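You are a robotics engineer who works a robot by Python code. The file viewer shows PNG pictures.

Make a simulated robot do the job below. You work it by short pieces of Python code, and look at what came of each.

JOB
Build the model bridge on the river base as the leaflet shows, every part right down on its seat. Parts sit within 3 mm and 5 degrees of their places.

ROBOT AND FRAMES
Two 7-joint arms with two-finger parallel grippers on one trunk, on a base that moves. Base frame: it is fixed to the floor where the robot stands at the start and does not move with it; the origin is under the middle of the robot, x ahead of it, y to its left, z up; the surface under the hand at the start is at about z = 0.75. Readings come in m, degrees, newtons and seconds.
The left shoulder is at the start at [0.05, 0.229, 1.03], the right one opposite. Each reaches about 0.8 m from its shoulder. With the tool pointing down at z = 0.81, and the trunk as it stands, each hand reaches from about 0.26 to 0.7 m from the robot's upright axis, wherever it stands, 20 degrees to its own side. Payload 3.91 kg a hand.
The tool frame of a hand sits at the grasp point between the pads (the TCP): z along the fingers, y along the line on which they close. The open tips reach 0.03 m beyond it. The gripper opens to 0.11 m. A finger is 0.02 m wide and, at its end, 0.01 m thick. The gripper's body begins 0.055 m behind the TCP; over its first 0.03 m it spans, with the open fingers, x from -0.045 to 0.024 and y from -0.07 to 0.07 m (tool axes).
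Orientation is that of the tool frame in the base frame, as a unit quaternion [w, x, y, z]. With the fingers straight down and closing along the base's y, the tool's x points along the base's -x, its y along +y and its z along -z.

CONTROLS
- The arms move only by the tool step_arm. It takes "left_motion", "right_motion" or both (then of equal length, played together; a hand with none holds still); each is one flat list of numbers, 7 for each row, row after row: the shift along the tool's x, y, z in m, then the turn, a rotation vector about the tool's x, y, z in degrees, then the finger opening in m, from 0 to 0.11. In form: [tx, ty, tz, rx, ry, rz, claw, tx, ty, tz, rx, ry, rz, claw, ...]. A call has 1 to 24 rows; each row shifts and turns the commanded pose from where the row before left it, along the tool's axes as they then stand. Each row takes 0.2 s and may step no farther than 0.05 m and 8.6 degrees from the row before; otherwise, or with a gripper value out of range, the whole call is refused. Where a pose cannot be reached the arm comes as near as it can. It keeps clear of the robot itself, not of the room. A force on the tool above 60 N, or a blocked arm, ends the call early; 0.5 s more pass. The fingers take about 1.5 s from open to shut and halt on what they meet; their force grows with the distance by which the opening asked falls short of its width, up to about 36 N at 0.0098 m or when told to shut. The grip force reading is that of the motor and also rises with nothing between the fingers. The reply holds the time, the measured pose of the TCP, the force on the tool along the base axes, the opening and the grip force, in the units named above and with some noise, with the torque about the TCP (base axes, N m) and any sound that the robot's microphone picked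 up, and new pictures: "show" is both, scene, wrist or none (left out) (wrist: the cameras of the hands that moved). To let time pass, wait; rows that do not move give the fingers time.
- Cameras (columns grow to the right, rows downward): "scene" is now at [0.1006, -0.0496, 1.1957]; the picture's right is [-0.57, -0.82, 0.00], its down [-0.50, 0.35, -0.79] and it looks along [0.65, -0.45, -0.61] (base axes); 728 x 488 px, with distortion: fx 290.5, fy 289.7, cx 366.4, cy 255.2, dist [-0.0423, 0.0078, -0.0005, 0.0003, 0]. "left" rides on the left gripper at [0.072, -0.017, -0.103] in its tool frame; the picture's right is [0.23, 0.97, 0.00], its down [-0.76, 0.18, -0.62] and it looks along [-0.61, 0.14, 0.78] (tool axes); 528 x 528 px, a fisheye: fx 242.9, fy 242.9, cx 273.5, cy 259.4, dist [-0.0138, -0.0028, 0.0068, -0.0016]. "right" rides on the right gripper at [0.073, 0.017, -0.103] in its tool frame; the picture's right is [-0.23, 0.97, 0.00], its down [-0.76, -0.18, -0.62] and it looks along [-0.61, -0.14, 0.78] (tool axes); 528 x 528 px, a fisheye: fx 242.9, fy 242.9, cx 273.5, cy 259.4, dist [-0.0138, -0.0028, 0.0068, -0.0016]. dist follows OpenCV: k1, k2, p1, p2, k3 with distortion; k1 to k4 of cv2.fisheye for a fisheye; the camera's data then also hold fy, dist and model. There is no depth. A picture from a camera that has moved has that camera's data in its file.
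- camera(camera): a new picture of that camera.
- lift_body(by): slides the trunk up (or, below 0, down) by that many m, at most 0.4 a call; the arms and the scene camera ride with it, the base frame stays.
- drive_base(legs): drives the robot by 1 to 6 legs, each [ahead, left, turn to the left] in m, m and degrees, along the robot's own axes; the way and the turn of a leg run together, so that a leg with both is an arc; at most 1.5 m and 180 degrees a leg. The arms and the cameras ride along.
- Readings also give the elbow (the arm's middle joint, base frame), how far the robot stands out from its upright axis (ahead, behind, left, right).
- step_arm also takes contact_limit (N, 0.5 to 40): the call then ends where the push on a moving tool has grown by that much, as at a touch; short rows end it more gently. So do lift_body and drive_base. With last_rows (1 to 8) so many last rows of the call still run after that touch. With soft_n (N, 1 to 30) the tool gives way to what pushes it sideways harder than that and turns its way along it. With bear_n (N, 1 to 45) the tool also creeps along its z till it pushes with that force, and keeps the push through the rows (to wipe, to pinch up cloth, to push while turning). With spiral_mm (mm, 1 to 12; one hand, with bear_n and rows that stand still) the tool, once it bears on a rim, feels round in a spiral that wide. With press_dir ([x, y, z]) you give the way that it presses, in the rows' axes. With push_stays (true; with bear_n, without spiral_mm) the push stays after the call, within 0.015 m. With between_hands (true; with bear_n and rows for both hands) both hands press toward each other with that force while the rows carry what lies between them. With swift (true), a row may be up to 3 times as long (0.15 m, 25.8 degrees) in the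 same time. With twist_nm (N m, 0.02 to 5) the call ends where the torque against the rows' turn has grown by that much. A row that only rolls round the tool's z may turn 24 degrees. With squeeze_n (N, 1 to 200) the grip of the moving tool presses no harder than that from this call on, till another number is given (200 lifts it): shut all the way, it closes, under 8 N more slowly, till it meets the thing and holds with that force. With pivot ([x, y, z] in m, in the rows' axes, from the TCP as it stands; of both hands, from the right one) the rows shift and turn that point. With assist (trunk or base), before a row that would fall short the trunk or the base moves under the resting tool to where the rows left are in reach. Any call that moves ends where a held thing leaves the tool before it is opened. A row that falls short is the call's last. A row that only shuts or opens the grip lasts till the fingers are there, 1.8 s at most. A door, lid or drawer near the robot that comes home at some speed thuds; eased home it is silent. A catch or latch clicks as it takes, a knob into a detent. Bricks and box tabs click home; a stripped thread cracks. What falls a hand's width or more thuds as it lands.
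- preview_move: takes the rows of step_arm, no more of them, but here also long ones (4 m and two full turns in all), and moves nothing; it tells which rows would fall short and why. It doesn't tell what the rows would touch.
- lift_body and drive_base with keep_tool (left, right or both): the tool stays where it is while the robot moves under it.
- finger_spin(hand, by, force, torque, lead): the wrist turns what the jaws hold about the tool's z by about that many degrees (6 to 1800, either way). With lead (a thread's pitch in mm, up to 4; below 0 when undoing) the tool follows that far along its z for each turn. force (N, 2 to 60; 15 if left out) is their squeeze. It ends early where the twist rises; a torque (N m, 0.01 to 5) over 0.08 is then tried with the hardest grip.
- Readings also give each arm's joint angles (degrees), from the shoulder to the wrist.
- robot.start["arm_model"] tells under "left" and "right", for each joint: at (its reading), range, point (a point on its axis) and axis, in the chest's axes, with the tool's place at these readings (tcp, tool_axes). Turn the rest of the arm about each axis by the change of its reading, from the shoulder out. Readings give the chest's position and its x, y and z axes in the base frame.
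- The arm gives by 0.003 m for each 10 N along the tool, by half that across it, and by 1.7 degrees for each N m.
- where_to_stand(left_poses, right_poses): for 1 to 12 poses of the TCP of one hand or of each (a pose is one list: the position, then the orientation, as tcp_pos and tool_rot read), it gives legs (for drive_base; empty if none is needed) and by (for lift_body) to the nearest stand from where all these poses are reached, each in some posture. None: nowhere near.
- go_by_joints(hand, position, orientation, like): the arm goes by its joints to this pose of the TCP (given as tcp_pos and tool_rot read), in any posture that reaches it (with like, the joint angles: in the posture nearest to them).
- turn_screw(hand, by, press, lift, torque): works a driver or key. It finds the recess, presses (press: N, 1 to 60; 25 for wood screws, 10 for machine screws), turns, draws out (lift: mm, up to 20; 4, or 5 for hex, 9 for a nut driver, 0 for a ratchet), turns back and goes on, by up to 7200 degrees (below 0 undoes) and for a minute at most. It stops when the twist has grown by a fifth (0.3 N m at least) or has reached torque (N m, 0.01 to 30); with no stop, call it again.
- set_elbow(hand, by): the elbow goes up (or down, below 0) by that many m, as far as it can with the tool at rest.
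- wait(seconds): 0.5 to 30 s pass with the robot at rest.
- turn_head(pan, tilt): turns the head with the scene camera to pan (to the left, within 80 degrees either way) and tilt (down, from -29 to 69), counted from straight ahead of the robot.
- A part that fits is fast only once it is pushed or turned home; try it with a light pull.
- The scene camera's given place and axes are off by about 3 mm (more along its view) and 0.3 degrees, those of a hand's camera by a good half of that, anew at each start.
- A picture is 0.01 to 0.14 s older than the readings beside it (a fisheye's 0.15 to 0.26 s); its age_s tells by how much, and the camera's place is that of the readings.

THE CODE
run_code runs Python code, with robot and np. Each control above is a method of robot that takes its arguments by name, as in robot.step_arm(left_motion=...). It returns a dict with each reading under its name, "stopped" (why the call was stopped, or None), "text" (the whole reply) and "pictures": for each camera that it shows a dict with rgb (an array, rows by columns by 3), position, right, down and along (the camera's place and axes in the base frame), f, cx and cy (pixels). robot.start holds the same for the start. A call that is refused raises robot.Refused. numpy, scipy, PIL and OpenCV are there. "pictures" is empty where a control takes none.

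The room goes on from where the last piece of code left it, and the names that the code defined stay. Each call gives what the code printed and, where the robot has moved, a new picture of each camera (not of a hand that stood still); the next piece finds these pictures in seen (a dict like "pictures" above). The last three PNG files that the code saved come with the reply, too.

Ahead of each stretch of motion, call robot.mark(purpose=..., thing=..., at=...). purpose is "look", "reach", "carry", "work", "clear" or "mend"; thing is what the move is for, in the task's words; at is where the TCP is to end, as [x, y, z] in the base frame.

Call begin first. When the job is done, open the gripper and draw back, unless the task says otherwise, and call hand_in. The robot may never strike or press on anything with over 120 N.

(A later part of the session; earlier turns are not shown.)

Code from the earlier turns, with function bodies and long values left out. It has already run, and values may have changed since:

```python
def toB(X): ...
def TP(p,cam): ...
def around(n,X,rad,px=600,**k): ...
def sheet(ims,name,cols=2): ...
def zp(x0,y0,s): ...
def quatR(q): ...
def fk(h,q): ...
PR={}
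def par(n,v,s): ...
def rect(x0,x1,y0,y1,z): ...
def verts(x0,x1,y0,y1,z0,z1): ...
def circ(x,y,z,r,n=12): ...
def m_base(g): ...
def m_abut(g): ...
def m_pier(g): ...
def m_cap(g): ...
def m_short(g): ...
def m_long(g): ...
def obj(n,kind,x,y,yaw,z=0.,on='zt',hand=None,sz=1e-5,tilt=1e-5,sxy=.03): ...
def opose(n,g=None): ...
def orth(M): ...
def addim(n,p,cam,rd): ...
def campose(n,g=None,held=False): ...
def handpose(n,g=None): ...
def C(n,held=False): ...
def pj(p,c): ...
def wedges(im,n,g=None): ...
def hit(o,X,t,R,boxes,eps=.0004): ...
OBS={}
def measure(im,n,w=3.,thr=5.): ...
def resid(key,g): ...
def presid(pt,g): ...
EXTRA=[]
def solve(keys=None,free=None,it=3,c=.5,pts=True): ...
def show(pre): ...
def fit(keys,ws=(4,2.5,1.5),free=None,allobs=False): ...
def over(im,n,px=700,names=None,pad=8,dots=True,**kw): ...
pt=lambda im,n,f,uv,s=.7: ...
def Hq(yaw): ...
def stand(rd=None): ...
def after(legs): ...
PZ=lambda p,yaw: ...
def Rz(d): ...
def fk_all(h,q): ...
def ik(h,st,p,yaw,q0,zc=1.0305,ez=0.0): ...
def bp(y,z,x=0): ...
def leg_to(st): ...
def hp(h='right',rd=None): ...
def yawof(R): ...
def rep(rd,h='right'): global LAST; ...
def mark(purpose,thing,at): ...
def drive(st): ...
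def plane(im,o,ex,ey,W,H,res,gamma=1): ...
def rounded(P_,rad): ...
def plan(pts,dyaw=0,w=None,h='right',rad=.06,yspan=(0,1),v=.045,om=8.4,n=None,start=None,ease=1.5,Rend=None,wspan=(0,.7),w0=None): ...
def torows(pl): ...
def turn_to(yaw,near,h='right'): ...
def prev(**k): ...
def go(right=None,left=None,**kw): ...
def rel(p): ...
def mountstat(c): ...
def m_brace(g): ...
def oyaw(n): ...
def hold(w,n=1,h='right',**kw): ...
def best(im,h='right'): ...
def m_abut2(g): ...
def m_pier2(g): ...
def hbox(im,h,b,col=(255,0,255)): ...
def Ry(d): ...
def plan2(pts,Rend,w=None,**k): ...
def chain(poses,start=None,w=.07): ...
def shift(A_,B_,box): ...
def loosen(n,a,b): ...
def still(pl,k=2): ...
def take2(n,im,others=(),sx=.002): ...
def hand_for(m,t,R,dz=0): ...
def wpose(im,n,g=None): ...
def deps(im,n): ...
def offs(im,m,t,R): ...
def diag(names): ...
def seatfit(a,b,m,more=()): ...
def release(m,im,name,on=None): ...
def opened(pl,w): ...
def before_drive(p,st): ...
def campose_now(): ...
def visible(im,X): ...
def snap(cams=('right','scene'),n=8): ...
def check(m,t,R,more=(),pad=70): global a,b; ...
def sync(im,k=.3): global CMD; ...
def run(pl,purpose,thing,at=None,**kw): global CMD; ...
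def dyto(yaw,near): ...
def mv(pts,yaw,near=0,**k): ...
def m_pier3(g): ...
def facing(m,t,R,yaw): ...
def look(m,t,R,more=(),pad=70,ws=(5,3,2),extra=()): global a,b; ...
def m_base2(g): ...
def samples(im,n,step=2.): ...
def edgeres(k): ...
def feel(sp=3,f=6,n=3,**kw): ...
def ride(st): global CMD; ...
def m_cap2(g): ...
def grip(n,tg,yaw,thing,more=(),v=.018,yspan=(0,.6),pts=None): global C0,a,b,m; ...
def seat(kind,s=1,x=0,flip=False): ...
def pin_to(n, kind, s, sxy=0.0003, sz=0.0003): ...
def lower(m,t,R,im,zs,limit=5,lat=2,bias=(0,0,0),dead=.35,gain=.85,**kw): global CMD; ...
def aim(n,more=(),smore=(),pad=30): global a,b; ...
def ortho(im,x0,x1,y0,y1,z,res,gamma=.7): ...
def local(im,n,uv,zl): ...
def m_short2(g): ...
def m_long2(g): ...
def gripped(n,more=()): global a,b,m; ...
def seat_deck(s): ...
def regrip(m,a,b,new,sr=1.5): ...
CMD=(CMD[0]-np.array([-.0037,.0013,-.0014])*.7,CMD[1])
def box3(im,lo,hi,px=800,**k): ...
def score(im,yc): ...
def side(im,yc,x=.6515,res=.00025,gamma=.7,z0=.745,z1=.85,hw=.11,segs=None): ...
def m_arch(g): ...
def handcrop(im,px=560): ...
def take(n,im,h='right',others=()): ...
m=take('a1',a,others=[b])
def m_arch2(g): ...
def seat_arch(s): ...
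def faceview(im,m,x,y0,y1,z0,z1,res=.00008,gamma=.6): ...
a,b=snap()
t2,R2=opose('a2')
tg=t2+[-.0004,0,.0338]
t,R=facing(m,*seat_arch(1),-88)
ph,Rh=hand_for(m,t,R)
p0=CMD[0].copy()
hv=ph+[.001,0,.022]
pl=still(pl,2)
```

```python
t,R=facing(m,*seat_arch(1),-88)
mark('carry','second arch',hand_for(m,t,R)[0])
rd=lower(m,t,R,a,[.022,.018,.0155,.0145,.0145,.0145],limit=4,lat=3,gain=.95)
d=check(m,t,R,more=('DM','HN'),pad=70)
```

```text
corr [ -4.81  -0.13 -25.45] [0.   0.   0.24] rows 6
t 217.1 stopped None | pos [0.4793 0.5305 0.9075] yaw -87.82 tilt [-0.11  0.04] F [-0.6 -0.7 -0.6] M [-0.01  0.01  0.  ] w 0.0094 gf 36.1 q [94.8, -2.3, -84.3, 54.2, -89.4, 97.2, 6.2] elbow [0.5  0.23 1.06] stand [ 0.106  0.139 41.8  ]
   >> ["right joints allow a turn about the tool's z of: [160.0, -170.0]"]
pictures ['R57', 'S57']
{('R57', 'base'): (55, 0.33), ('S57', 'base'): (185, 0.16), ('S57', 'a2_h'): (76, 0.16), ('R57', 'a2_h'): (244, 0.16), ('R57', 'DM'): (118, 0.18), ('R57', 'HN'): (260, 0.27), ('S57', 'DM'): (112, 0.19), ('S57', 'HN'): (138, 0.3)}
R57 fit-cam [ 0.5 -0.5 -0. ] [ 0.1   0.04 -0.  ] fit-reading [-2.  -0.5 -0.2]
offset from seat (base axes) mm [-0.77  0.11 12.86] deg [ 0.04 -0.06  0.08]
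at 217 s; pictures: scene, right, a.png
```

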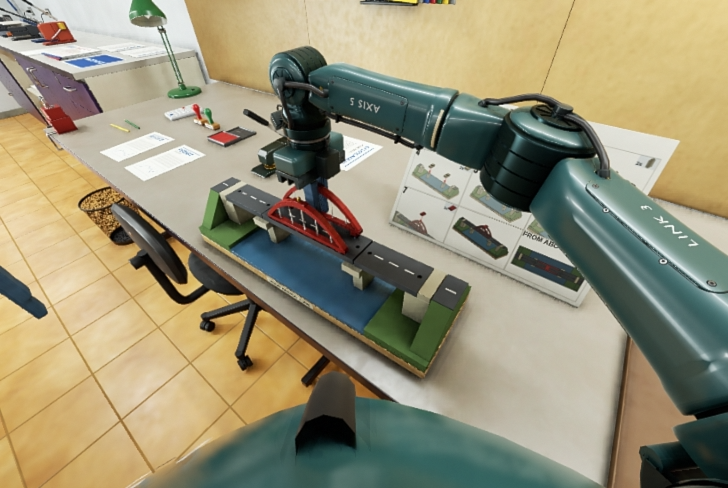

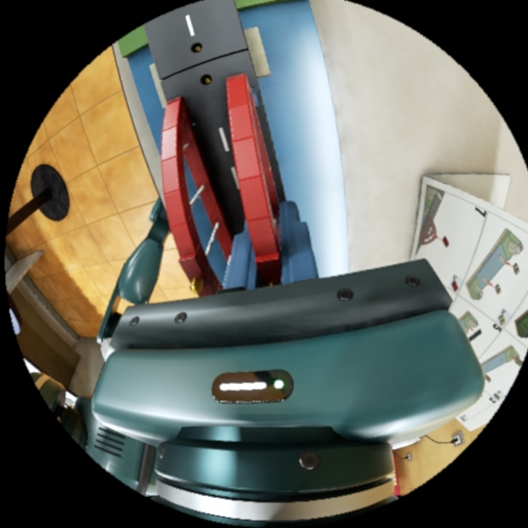

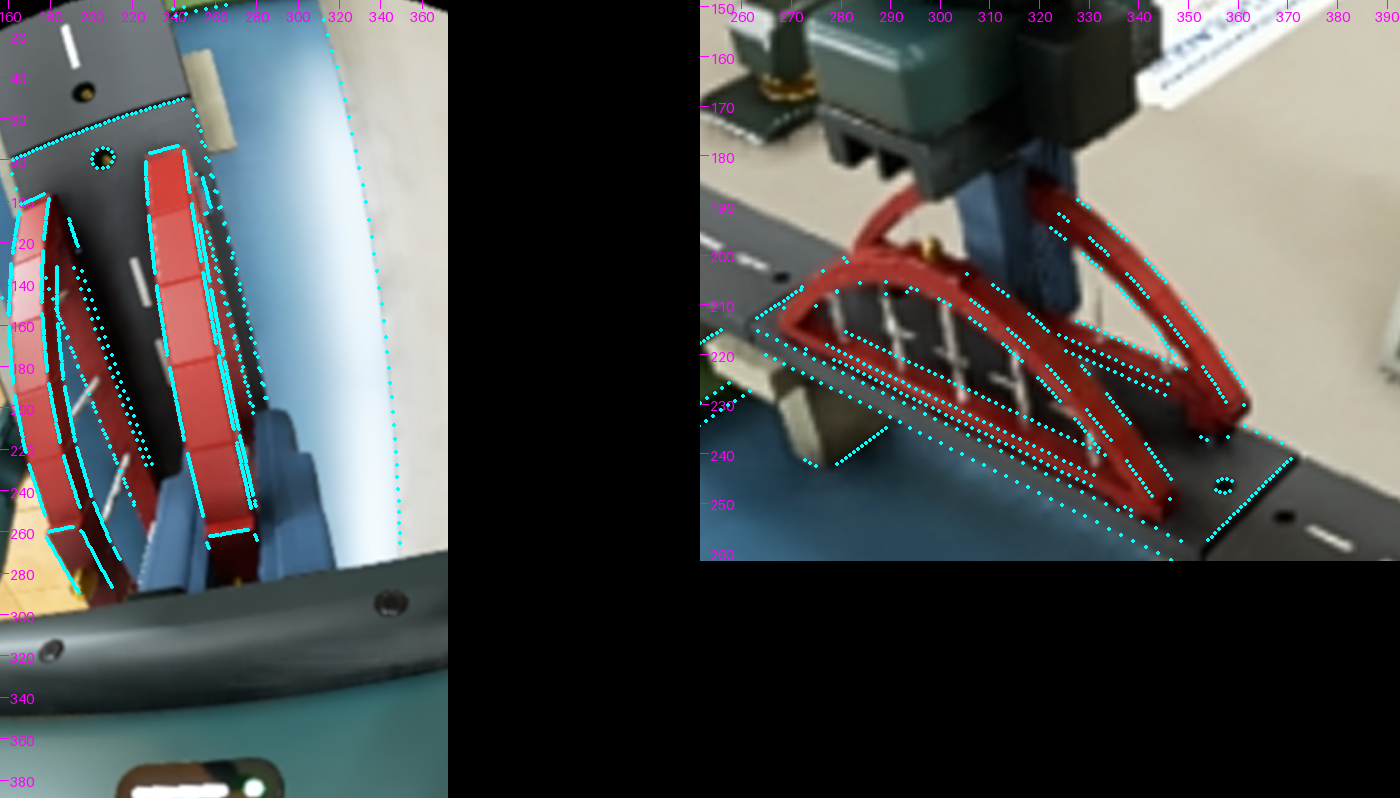

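```python
sync(a)
rd=lower(m,t,R,a,[.0126,.012,.011,.0095,.007,.004,.0015,0,-.001],limit=4,lat=1,gain=1.0)
d=check(m,t,R,more=('DM','HN'),pad=70)
```

```text
cmd-vs-seen [-1.1  0.1 -1.6] [ 0.09 -0.08 -0.03]
corr [  0.77  -0.09 -12.86] [0. 0. 0.] rows 9
t 218.9 stopped stopped in row 6 (right hand): the force on the tool changed by as much as was asked; the commanded pose now lies on the row's line, as far along as the tool got | pos [0.4795 0.532  0.9024] yaw -87.82 tilt [-0.11  0.04] F [-0.1 -1.1  0.3] M [ 0.03  0.   -0.01] w 0.0094 gf 36.5 q [94.5, -2.3, -84.5, 54.1, -89.6, 96.9, 6.2] elbow [0.5  0.23 1.06] stand [ 0.106  0.139 41.8  ]
   >> ["right joints allow a turn about the tool's z of: [160.0, -170.0]", "stopped in row 6 (right hand): the force on the tool changed by as much as was asked; the commanded pose now lies on the row's line, as far along as the tool got"]
pictures ['R58', 'S58']
{('R58', 'base'): (61, 0.37), ('S58', 'base'): (182, 0.15), ('S58', 'a2_h'): (73, 0.21), ('R58', 'a2_h'): (246, 0.16), ('R58', 'DM'): (115, 0.15), ('R58', 'HN'): (263, 0.26), ('S58', 'DM'): (111, 0.18), ('S58', 'HN'): (134, 0.24)}
R58 fit-cam [-0.5 -0.3 -0. ] [ 0.18 -0.02 -0.05] fit-reading [-1.9 -1.7  1.7]
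offset from seat (base axes) mm [-0.53  0.55  9.67] deg [ 0.27 -0.   -0.03]
at 219 s; pictures: scene, right, a.png
```

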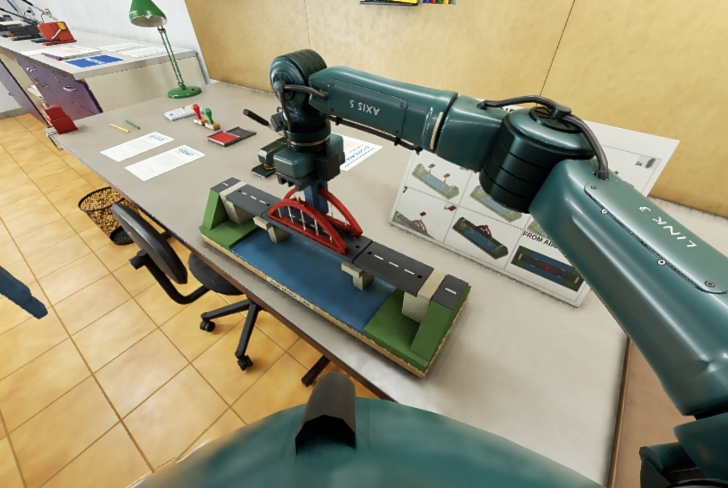

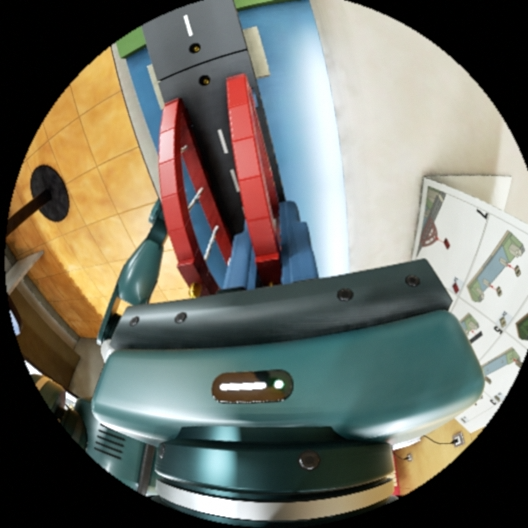

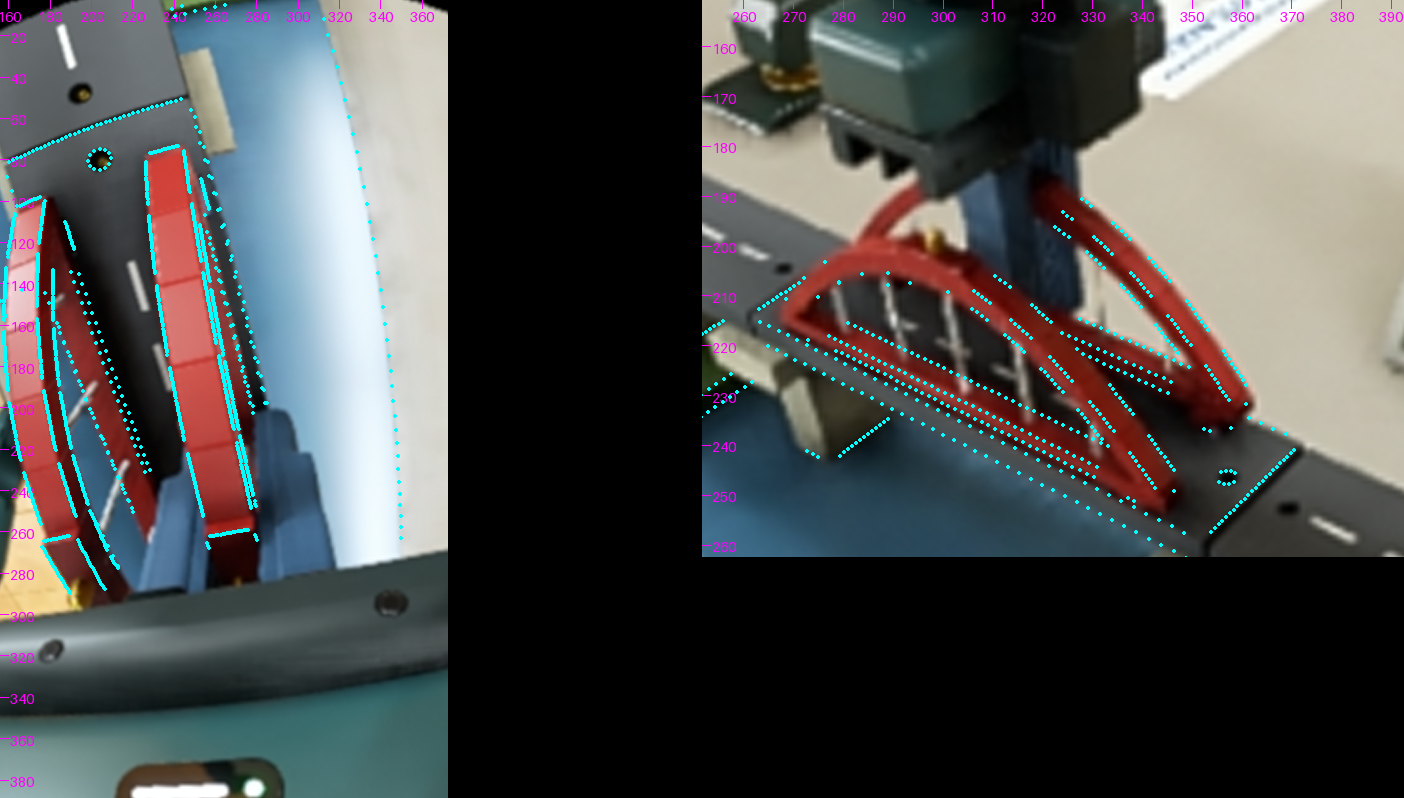

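```python
sync(a)
rd=lower(m,t,R,a,[.0099,.0095,.008,.006,.0035,.001,0,-.001],limit=4,lat=1,gain=1.2)
d=check(m,t,R,more=('DM','HN'),pad=70)
```

```text
cmd-vs-seen [-0.5  0.4 10.7] [ 0.29  0.01 -0.12]
corr [ 0.66 -0.63 -9.67] [0. 0. 0.] rows 8
t 221.1 stopped stopped in row 8 (right hand): the force on the tool changed by as much as was asked; the commanded pose now lies on the row's line, as far along as the tool got | pos [0.4802 0.5302 0.8957] yaw -87.82 tilt [-0.11  0.04] F [0.5 1.  0.7] M [0.01 0.02 0.  ] w 0.0094 gf 35.8 q [93.7, -1.9, -84.9, 55.0, -89.9, 96.1, 6.4] elbow [0.5  0.23 1.05] stand [ 0.106  0.139 41.8  ]
   >> ["right joints allow a turn about the tool's z of: [160.0, -170.0]", "stopped in row 8 (right hand): the force on the tool changed by as much as was asked; the commanded pose now lies on the row's line, as far along as the tool got"]
pictures ['R59', 'S59']
{('R59', 'base'): (56, 0.31), ('S59', 'base'): (189, 0.16), ('S59', 'a2_h'): (62, 0.14), ('R59', 'a2_h'): (247, 0.18), ('R59', 'DM'): (109, 0.16), ('R59', 'HN'): (272, 0.27), ('S59', 'DM'): (107, 0.18), ('S59', 'HN'): (126, 0.25)}
R59 fit-cam [ 0.4 -1.  -0.5] [ 0.06 -0.07 -0.12] fit-reading [-2.1 -0.7 -0.3]
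offset from seat (base axes) mm [-0.04 -0.33  1.  ] deg [0.13 0.02 0.04]
at 221 s; pictures: scene, right, a.png
```

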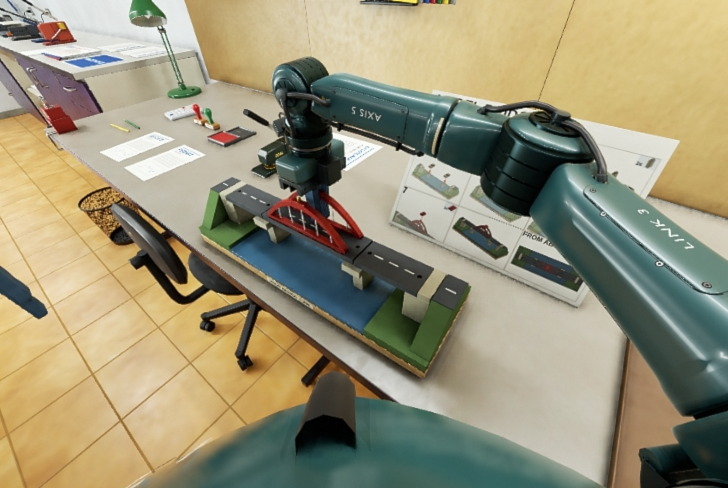

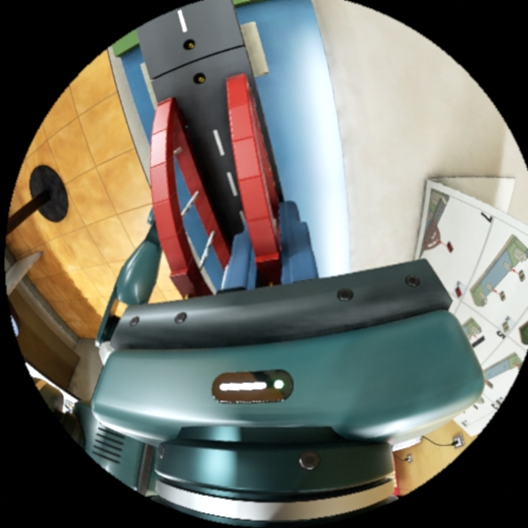

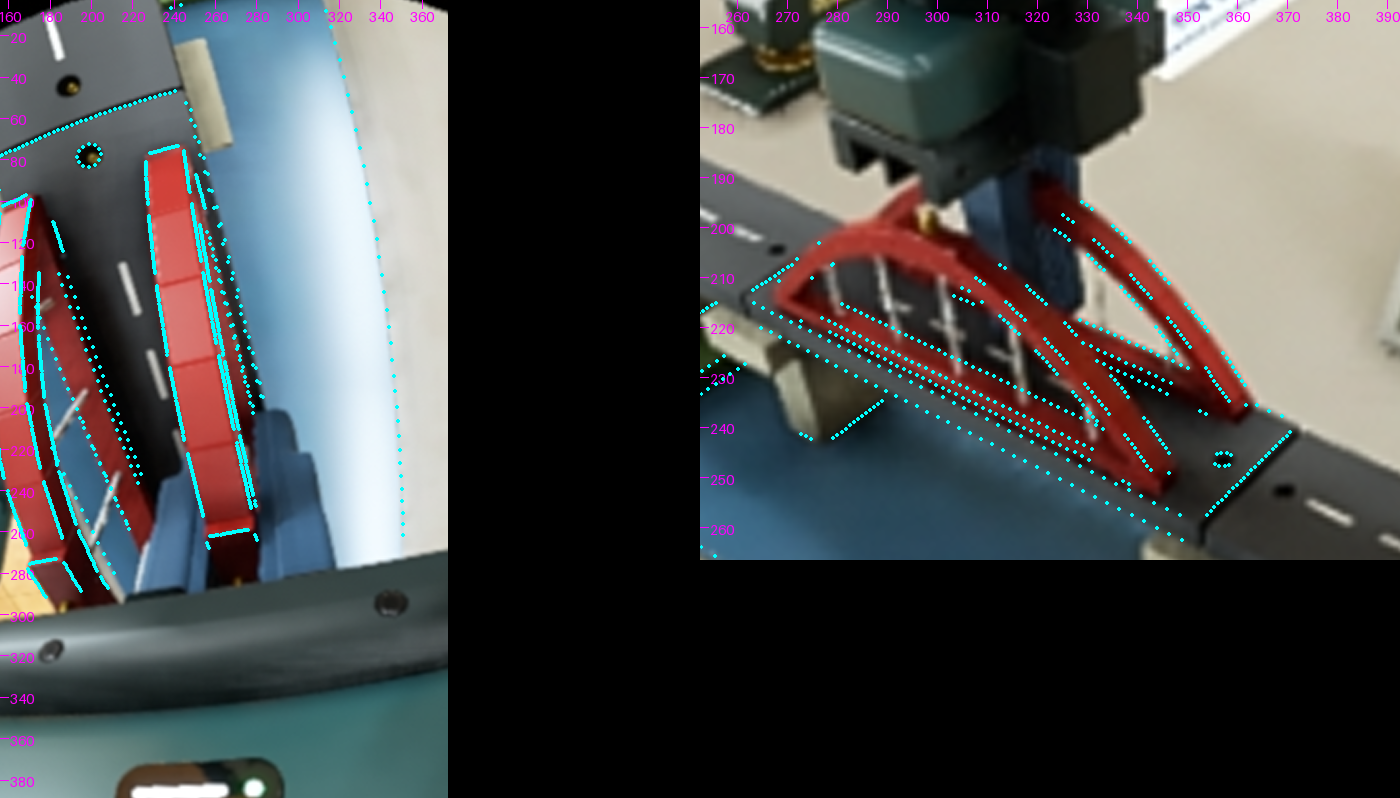

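```python
sync(a);release(m,a,'HF')
tb,Rb_=opose('brace');hv=np.array([tb[0],tb[1],.822]);p0=CMD[0].copy();yb=yawof(Rb_)-180
pl=mv([p0+[0,0,.092],[.585,.25,.955],[.665,-.03,.905],hv+[-.015,.02,.025],hv],yb,0,w=.022,rad=.022,v=.0495,ease=2.6,yspan=(.2,.9))
rows=[(p,R_,.022 if i<6 else .054) for i,(p,R_,w) in enumerate(pl[1])]
pl=(pl[0],rows);pl=still(pl,min(2,24-len(rows)))
for p,R_,w in pl[1]: print(p.round(3),round(yawof(R_),1),w)
q=robot.preview_move(right_motion=torows((pl[0],pl[1][:24])))['text'];print(len(pl[1]),q)
```

```text
cmd-vs-seen [-0.1 -0.1  2. ] [ 0.06  0.02 -0.01]
[0.478 0.53  0.905] -87.8 0.022
[0.478 0.53  0.934] -87.8 0.022
[0.479 0.526 0.979] -87.8 0.022
[0.496 0.482 0.982] -87.8 0.022
[0.514 0.436 0.977] -87.8 0.022
[0.531 0.39  0.971] -88.2 0.022
[0.549 0.344 0.966] -88.7 0.054
[0.567 0.298 0.961] -89.2 0.054
[0.584 0.252 0.955] -89.7 0.054
[0.598 0.205 0.947] -90.2 0.054
[0.611 0.158 0.939] -90.7 0.054
[0.625 0.111 0.93 ] -91.2 0.054
[0.638 0.065 0.922] -91.7 0.054
[0.651 0.018 0.914] -92.1 0.054
[ 0.667 -0.029  0.905] -92.6 0.054
[ 0.695 -0.067  0.893] -93.1 0.054
[ 0.725 -0.105  0.882] -93.6 0.054
[ 0.755 -0.143  0.87 ] -94.1 0.054
[ 0.785 -0.18   0.859] -94.5 0.054
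[ 0.813 -0.215  0.846] -94.5 0.054
[ 0.826 -0.232  0.829] -94.5 0.054
[ 0.83  -0.238  0.822] -94.5 0.054
[ 0.83  -0.238  0.822] -94.5 0.054
[ 0.83  -0.238  0.822] -94.5 0.054
24 every row is in reach
at 221 s; pictures: scene
```

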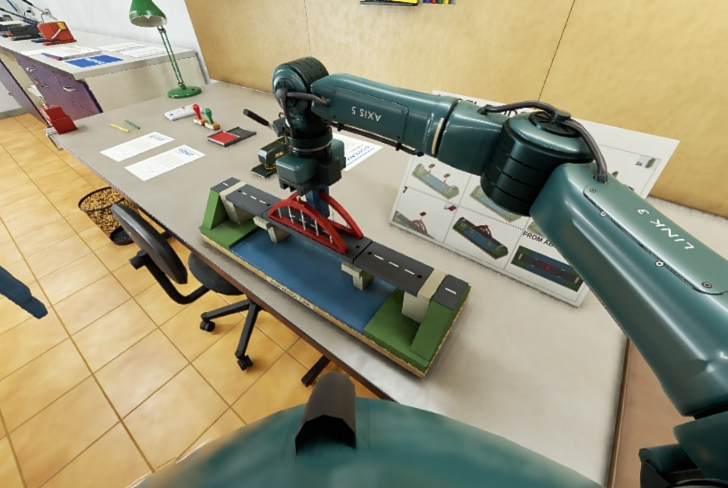

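```python
r=pl[1];R0_=r[0][1]
lift=[(p0+[0,0,z],R0_,.025) for z in (.007,.023,.05)]
rows=lift+[(p,R_,max(w,.025)) for p,R_,w in r[2:23]]
pl=(pl[0],rows);print(len(rows))
mark('clear','second arch',p0);hold(.025)
run(pl,'reach','brace',at=tb+[0,0,.032])
a,b=snap()
fit([(a,'brace')],(6,4,2.5),free=lambda k:k.startswith(a+'~'))
fit([(b,'base')],(3,2),free=lambda k:k.startswith(b+'~'))
fit([(b,'HF')],(2,),free=lambda k:k.startswith('HF'))
fit([(a,'brace')]+[(b,o) for o in ('base','HN','HF','DM')],(1.5,1.2),allobs=True)
show('brace');show('K_');show('HN');show('HF');diag([a]);sync(a)
sheet([over(a,'brace',700,pad=30),over(b,'HF',800,pad=25,names=['HF','HN'])],'a.png')
```

```text
24
t 221.6 stopped None | pos [0.4802 0.5302 0.8956] yaw -87.82 tilt [-0.11  0.04] F [0.2 0.5 0.8] M [-0.01 -0.01  0.  ] w 0.0254 gf 0.1 q [93.7, -1.8, -84.9, 55.0, -89.9, 96.1, 6.4] elbow [0.5  0.23 1.05] stand [ 0.106  0.139 41.8  ]
   >> ["right joints allow a turn about the tool's z of: [160.0, -170.0]"]
t 226.7 stopped None | pos [ 0.8302 -0.2375  0.8222] yaw -94.42 tilt [0.04 0.11] F [0.1 0.7 0.5] M [-0.03 -0.02  0.03] w 0.0543 gf 0.0 q [79.5, 85.0, -82.5, 38.9, -88.4, 87.5, -90.0] elbow [ 0.53 -0.19  1.02] stand [ 0.106  0.139 41.8  ]
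   >> ["right joints allow a turn about the tool's z of: [260.0, -80.0]"]
pictures ['R60', 'S60']
{('R60', 'brace'): (121, 0.18)}
{('S60', 'base'): (209, 0.14)}
{('S60', 'HF'): (113, 0.14)}
{('R60', 'brace'): (120, 0.13), ('S60', 'base'): (205, 0.13), ('S60', 'HN'): (148, 0.22), ('S60', 'HF'): (106, 0.12), ('S60', 'DM'): (109, 0.13)}
brace.x=830.3(0.4)  brace.y=-237.6(0.3)  brace.yaw=85.50(0.12)
K_x=29.0(0.1)  K_y=15.0(0.1)  K_h=9.1(0.2)  K_p=21.0(0.1)  K_r=3.2(0.0)
HN.x=436.5(0.2)  HN.y=529.0(0.2)  HN.z=111.1(0.3)  HN.yaw=2.37(0.06)  HN.rx=-0.04(0.09)  HN.ry=-0.31(0.09)
HF.x=478.6(1.1)  HF.y=530.5(1.4)  HF.z=110.4(1.2)  HF.yaw=2.40(0.43)  HF.rx=0.12(0.41)  HF.ry=0.28(0.43)
R60 fit-cam [-0.2 -0.1 -0.3] [0.   0.01 0.01] fit-reading [-2.3 -0.5  2.3]
cmd-vs-seen [-2.2 -0.4  2.5] [-0.13  0.05  0.  ]
at 227 s; pictures: scene, right, a.png
```

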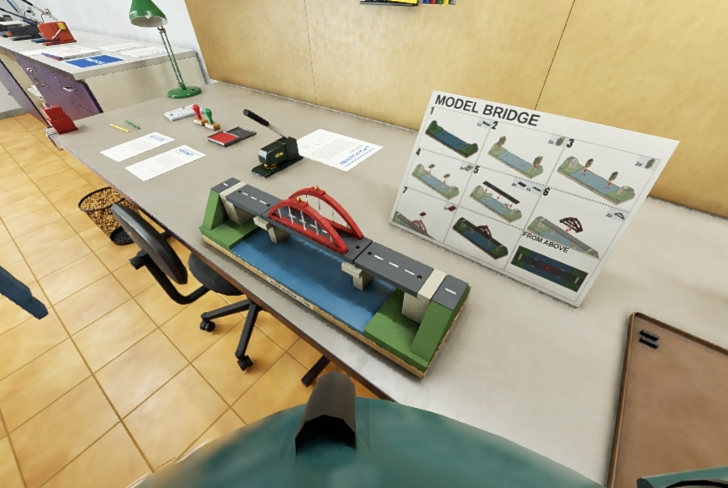

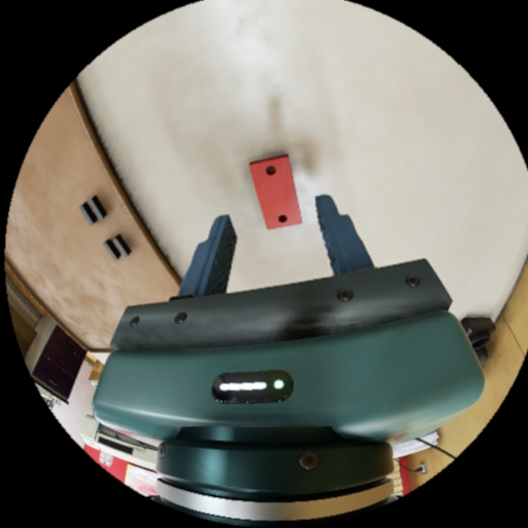

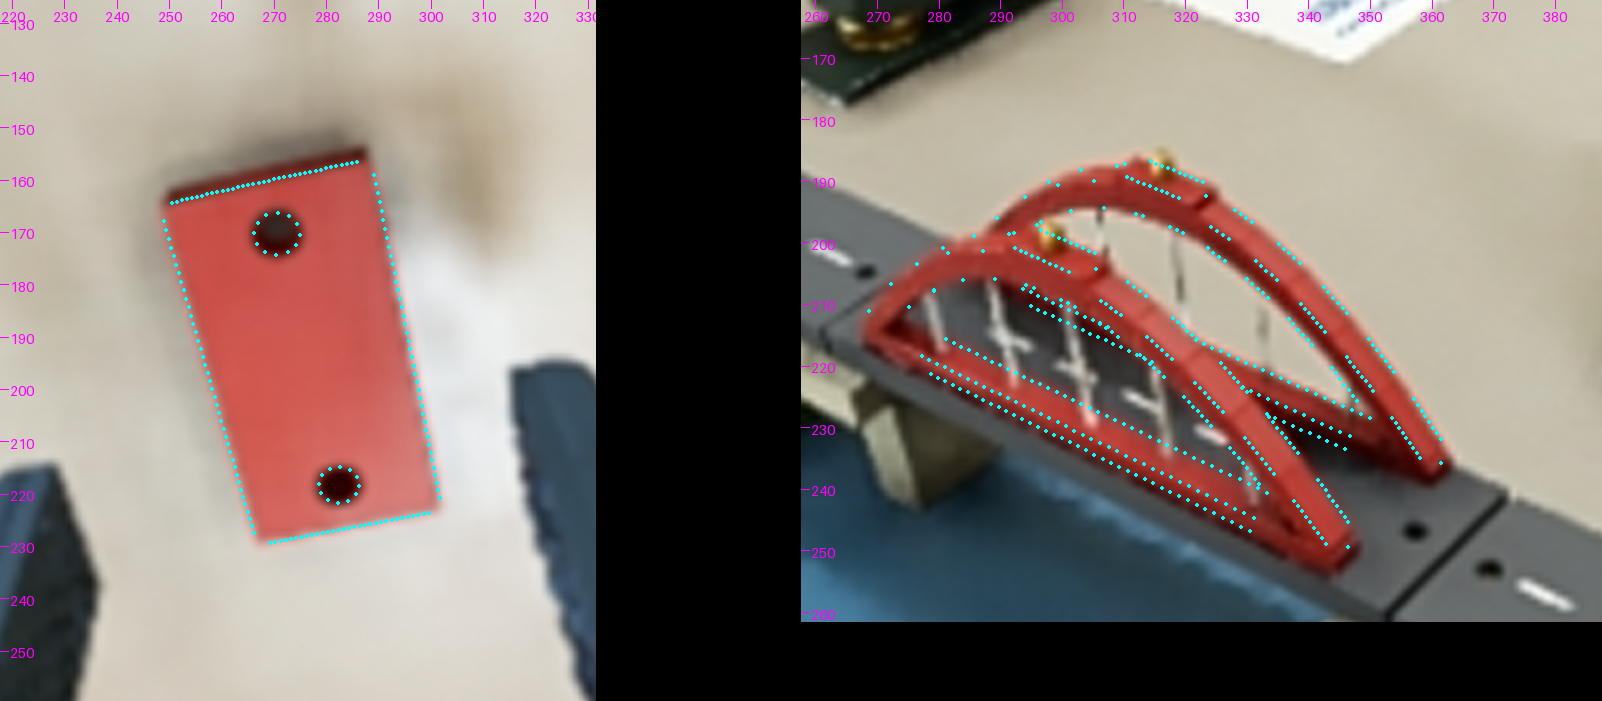

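```python
tb,Rb_=opose('brace');tg=tb+[0,0,.033];yb=yawof(Rb_)-180
pl=mv([tg+[0,0,.018],tg],yb,0,v=.016,ease=2,yspan=(0,.5),rad=.012)
run(pl,'reach','brace')
gripped('brace')
```

```text
t 228.0 stopped None | pos [ 0.8316 -0.2361  0.7806] yaw -94.53 tilt [0.04 0.11] F [ 0.3 -0.5  0.7] M [-0.    0.01 -0.01] w 0.0543 gf 0.1 q [72.3, 82.9, -84.8, 36.1, -81.3, 80.9, -91.3] elbow [ 0.54 -0.19  1.02] stand [ 0.106  0.139 41.8  ]
   >> ["right joints allow a turn about the tool's z of: [260.0, -80.0]"]
t 229.0 stopped None | pos [ 0.8314 -0.2358  0.7806] yaw -94.53 tilt [-0.06  0.15] F [ 0.1 -0.3 -0.6] M [-0.    0.01 -0.02] w 0.0288 gf 36.5 q [72.3, 83.0, -84.8, 36.3, -81.3, 80.9, -91.2] elbow [ 0.54 -0.19  1.02] stand [ 0.106  0.139 41.8  ]
   >> ["right joints allow a turn about the tool's z of: [260.0, -80.0]"]
pictures ['R61', 'S61']
{('R61', 'brace_h'): (91, 0.21)}
{('R61', 'brace_h'): (92, 0.19)}
brace_h.x=2.0(0.4)  brace_h.y=-0.0(0.1)  brace_h.z=-31.6(0.6)  brace_h.yaw=-180.12(0.17)  brace_h.rx=-0.03(0.38)  brace_h.ry=-0.06(0.34)
R61 fit-cam [ 0.  -0.  -0.3] [ 0. -0.  0.] fit-reading [-0.4 -0.6  1.6]
cmd-vs-seen [ 0.8  1.3 -1.4] [-0.06 -0.01 -0.04]
at 229 s; pictures: scene, right, a.png
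```

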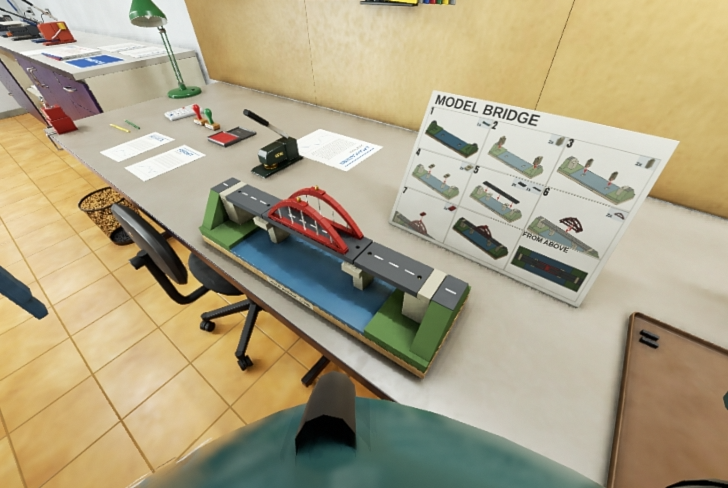

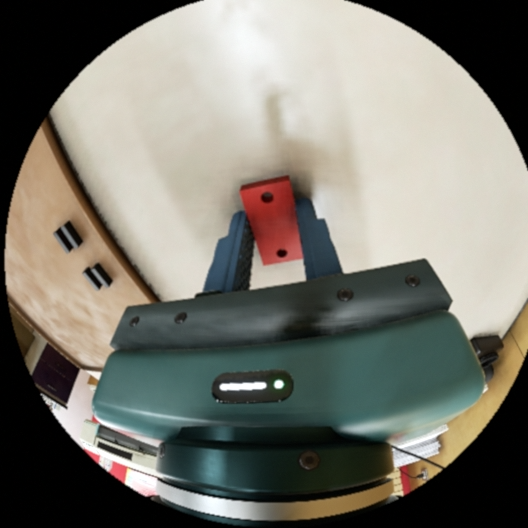

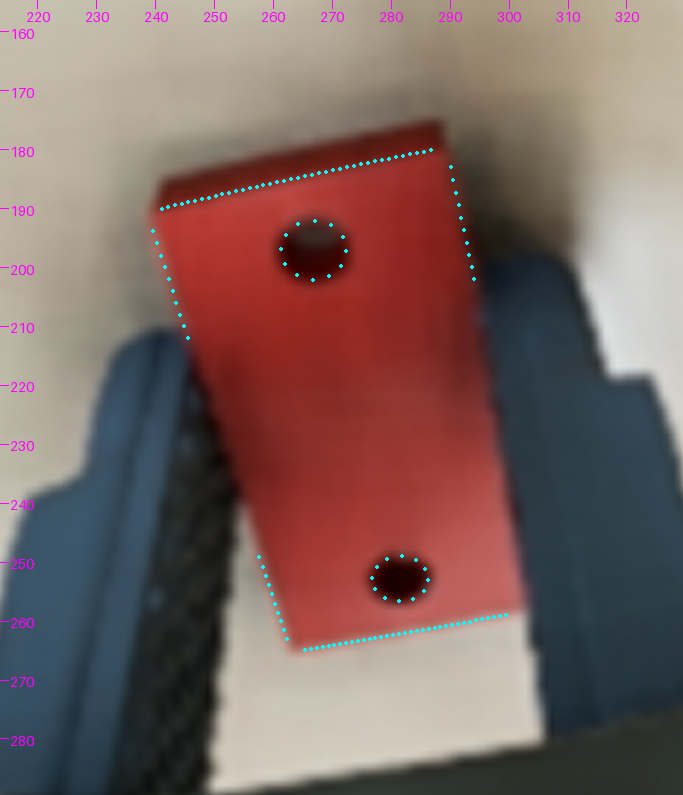

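```python
def crown(n):
    t,R=opose(n);return t+R@[0,0,PR['H_p']]
def seat_brace():
    p,q=crown('HF'),crown('HN');d=p-q;return (p+q)/2,Rz(np.degrees(np.arctan2(d[1],d[0])))
print(crown('HN'),crown('HF'),np.linalg.norm(crown('HN')-crown('HF')),yawof(seat_brace()[1]))
t,R=facing(m,seat_brace()[0],Rz(2.2),2);ph,Rh=hand_for(m,t,R);p0=CMD[0].copy();print(ph,yawof(Rh))
hv=ph+[0,0,.019]
pl=mv([p0+[0,0,.045],[.665,-.03,.895],[.57,.26,.945],hv+[.015,-.06,.008],hv],yawof(Rh),0,rad=.04,v=.0495,ease=3,yspan=(.08,.9))
pl=still(pl,24-len(pl[1]) if len(pl[1])>=22 else 2)
for p,R_,w in pl[1]: print(p.round(3),round(yawof(R_),1),w)
print(len(pl[1]));print(robot.preview_move(right_motion=torows((pl[0],pl[1][:24])))['text'])
```

```text
[0.4361 0.529  0.9265] [0.4789 0.5304 0.9258] 0.04277864705106876 1.8471093345881429
[0.4555 0.5297 0.9577] 2.3190250110823816
[ 0.831 -0.236  0.789] -94.5 0.0
[ 0.829 -0.233  0.81 ] -94.5 0.0
[ 0.813 -0.214  0.833] -94.5 0.0
[ 0.785 -0.179  0.846] -89.7 0.0
[ 0.755 -0.142  0.858] -83.3 0.0
[ 0.725 -0.104  0.871] -76.9 0.0
[ 0.695 -0.067  0.883] -70.5 0.0
[ 0.668 -0.027  0.894] -64.1 0.0
[0.649 0.018 0.903] -57.7 0.0
[0.634 0.064 0.911] -51.3 0.0
[0.619 0.111 0.919] -44.9 0.0
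[0.604 0.157 0.927] -38.5 0.0
[0.588 0.204 0.935] -32.1 0.0
[0.573 0.25  0.943] -25.7 0.0
[0.554 0.295 0.952] -19.3 0.0
[0.533 0.339 0.96 ] -12.9 0.0
[0.512 0.383 0.968] -6.5 0.0
[0.491 0.427 0.977] -0.0 0.0
[0.472 0.47  0.982] 2.3 0.0
[0.462 0.503 0.98 ] 2.3 0.0
[0.457 0.523 0.978] 2.3 0.0
[0.455 0.53  0.977] 2.3 0.0
[0.455 0.53  0.977] 2.3 0.0
[0.455 0.53  0.977] 2.3 0.0
24
every row is in reach
at 229 s; pictures: scene
```

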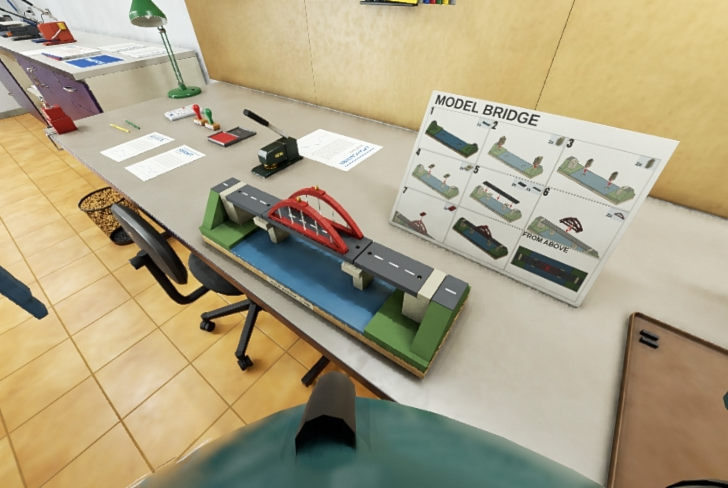

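```python
run(pl,'carry','brace',at=ph)
a,b=snap()
PR[a+'~0']=.001
fit([(a,'HN'),(a,'DM'),(a,'HF')],(6,4,3,2),free=lambda n:n.startswith(a+'~'))
fit([(b,'base')],(2,),free=lambda n:n.startswith(b+'~'))
sheet([over(a,'HN',1100,pad=25,names=[m,'HN','HF','DM','base']),over(b,m,600,pad=30,names=[m,'HN','HF'])],'a.png');diag([a])
```

```text
t 233.9 stopped None | pos [0.4599 0.5301 0.9757] yaw 2.23 tilt [-0.21 -0.1 ] F [ 1.  -0.1 -0.5] M [ 0.01  0.01 -0.03] w 0.0288 gf 36.0 q [103.2, -4.6, -84.6, 51.8, -82.4, 101.4, -82.8] elbow [0.49 0.24 1.11] stand [ 0.106  0.139 41.8  ]
   >> ["right joints allow a turn about the tool's z of: [260.0, -90.0]"]
pictures ['R62', 'S62']
{('R62', 'HN'): (257, 0.86), ('R62', 'DM'): (180, 0.27), ('R62', 'HF'): (124, 0.26)}
{('S62', 'base'): (202, 0.16)}
R62 fit-cam [-0.1  1.5 -0.3] [-0.08  0.33  0.11] fit-reading [-0.9  0.2  2.2]
at 234 s; pictures: scene, right
```

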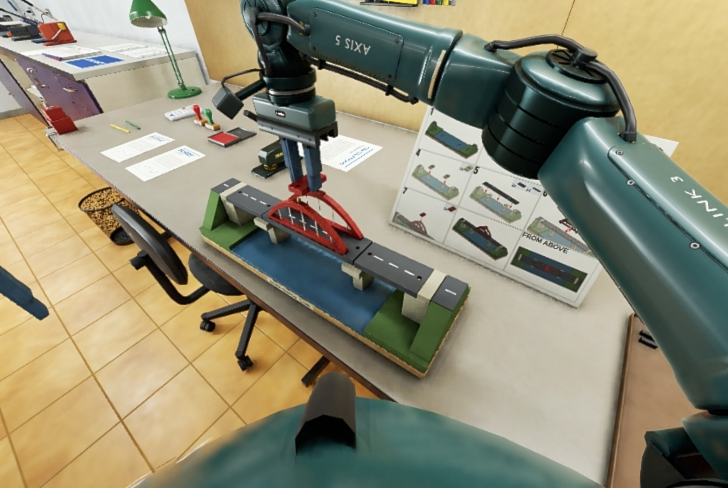

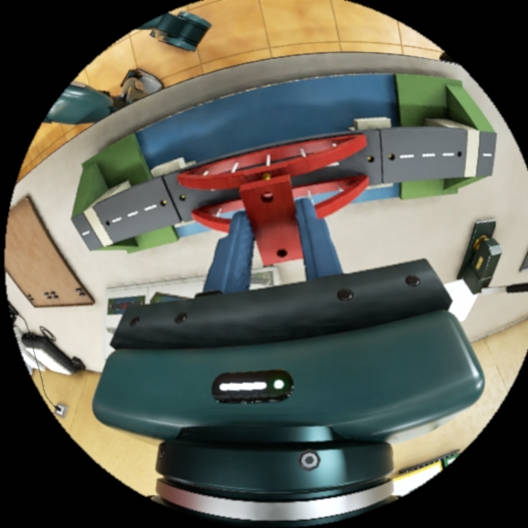

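```python
OBS.pop((a,'HN'))
fit([(a,'base'),(a,'DM'),(a,'DL'),(a,'DR')],(3,2,1.5),free=lambda n:n.startswith(a+'~'))
diag([a]);show(a+'~')
over(a,'HN',1400,pad=25,names=[m,'HN','HF','DM','base']).save('a.png')
over(a,'HN',1400,pad=25,dots=False,gamma=.7).save('b.png')
```

```text
{('R62', 'base'): (298, 0.18), ('R62', 'DM'): (172, 0.18), ('R62', 'DL'): (163, 0.2), ('R62', 'DR'): (159, 0.19)}
R62 fit-cam [-1.8  1.4 -0.9] [-0.1  -0.09  0.14] fit-reading [-1.9  0.1  2.2]
R62~0=-1.8(0.3)  R62~1=1.4(0.3)  R62~2=-0.9(0.1)  R62~3=-0.10(0.04)  R62~4=-0.09(0.07)  R62~5=0.14(0.02)
at 234 s; pictures: a.png, b.png
```

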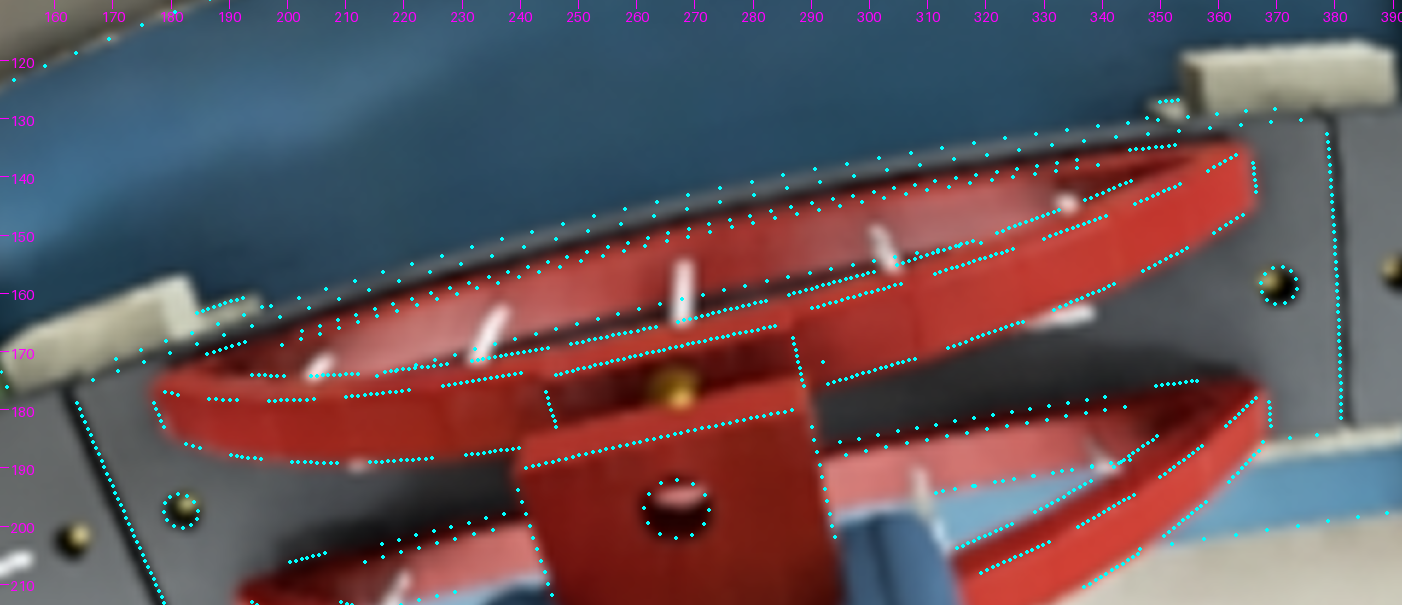

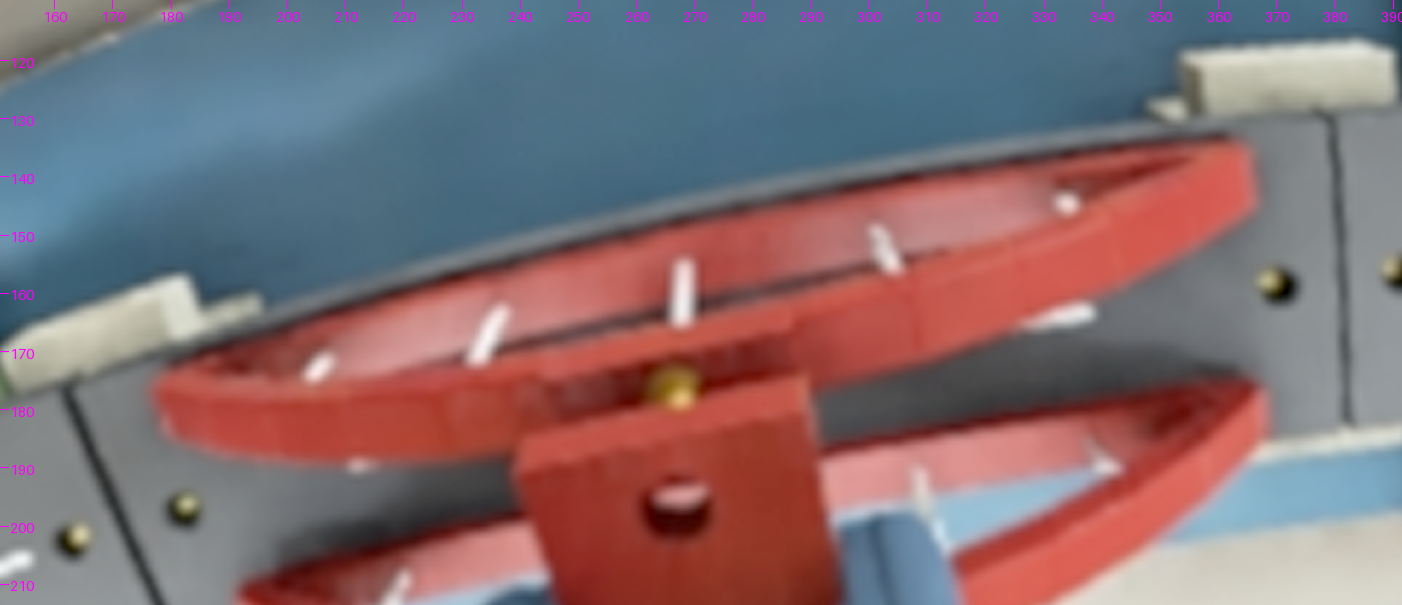

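```python
for im in ('R57','R58','R59'): pass
keys=[(a,o) for o in ('base','DM','DL','DR','HN','HF',m)]+[(b,o) for o in ('base','DM','HN','HF',m)]
EXTRA.append((['HN.z','HF.z'],lambda g:(g['HN.z']-g['HF.z'])/.0004))
fit(keys,(1.5,1.2),allobs=True)
for p_ in ('HN','HF',m,'DM.','DL','DR','H_'): show(p_)
print(crown('HN'),crown('HF'),np.linalg.norm(crown('HN')-crown('HF')),yawof(seat_brace()[1]))
diag([a]);sync(a)
t,R=facing(m,*seat_brace(),2);offs(a,m,t,R)
tD,RD=opose('DM')
for n in ('HN','HF'): print(n,(RD.T@(opose(n)[0]-tD)*1000).round(2))
sheet([over(a,m,800,pad=45,names=[m,'HN','HF']),over(b,m,700,pad=25,names=[m,'HN','HF'])],'a.png')
```

```text
{('R62', 'base'): (297, 0.17), ('R62', 'DM'): (173, 0.15), ('R62', 'DL'): (156, 0.23), ('R62', 'DR'): (157, 0.18), ('R62', 'HN'): (234, 0.35), ('R62', 'HF'): (116, 0.24), ('R62', 'brace_h'): (91, 0.22), ('S62', 'base'): (195, 0.15), ('S62', 'DM'): (109, 0.12), ('S62', 'HN'): (134, 0.2), ('S62', 'HF'): (89, 0.12), ('S62', 'brace_h'): (15, 0.17)}
HN.x=436.5(0.2)  HN.y=529.1(0.2)  HN.z=111.0(0.3)  HN.yaw=2.32(0.05)  HN.rx=-0.01(0.08)  HN.ry=-0.26(0.08)
HF.x=478.2(0.3)  HF.y=529.9(0.3)  HF.z=110.7(0.3)  HF.yaw=2.31(0.16)  HF.rx=0.01(0.23)  HF.ry=0.41(0.22)
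brace_h.x=2.3(0.2)  brace_h.y=-0.1(0.1)  brace_h.z=-32.0(0.4)  brace_h.yaw=-180.11(0.13)  brace_h.rx=-0.03(0.37)  brace_h.ry=-0.14(0.24)
DM.x=457.5(0.2)  DM.y=529.1(0.2)  DM.z=98.5(0.2)  DM.yaw=2.04(0.04)  DM.rx=-0.28(0.04)  DM.ry=-0.03(0.13)
DL.x=451.1(0.4)  DL.y=695.9(0.5)  DL.z=99.1(0.5)  DL.yaw=2.08(0.18)  DL.rx=0.10(0.23)  DL.ry=-0.18(0.54)
DR.x=463.0(0.3)  DR.y=360.8(0.3)  DR.z=98.6(0.4)  DR.yaw=-177.95(0.16)  DR.rx=0.23(0.22)  DR.ry=0.06(0.47)
H_t=4.9(0.0)  H_L=88.2(0.7)  H_b=5.9(0.1)  H_z0=3.5(0.9)  H_r=54.9(0.9)  H_w=4.2(0.0)  H_p=64.7(0.2)  H_q=14.9(0.0)  H_f=11.0(1.0)  H_fy=78.0(1.0)  H_fw=6.0(1.0)  H_e=92.1(0.1)
[0.4362 0.5291 0.9265] [0.4787 0.5299 0.9261] 0.042426661219254 1.0904789182081855
R62 fit-cam [-1.9  1.1 -0.8] [-0.05 -0.1   0.15] fit-reading [-1.9 -0.1  2.2]
cmd-vs-seen [2.5 0.4 1.2] [ 0.02 -0.28  0.08]
offset from seat (base axes) mm [ 3.06  0.52 19.6 ] deg [ 0.04 -0.14  1.2 ]
HN [-20.89   0.64  12.6 ]
HF [20.78 -0.05 12.26]
at 234 s; pictures: a.png
```

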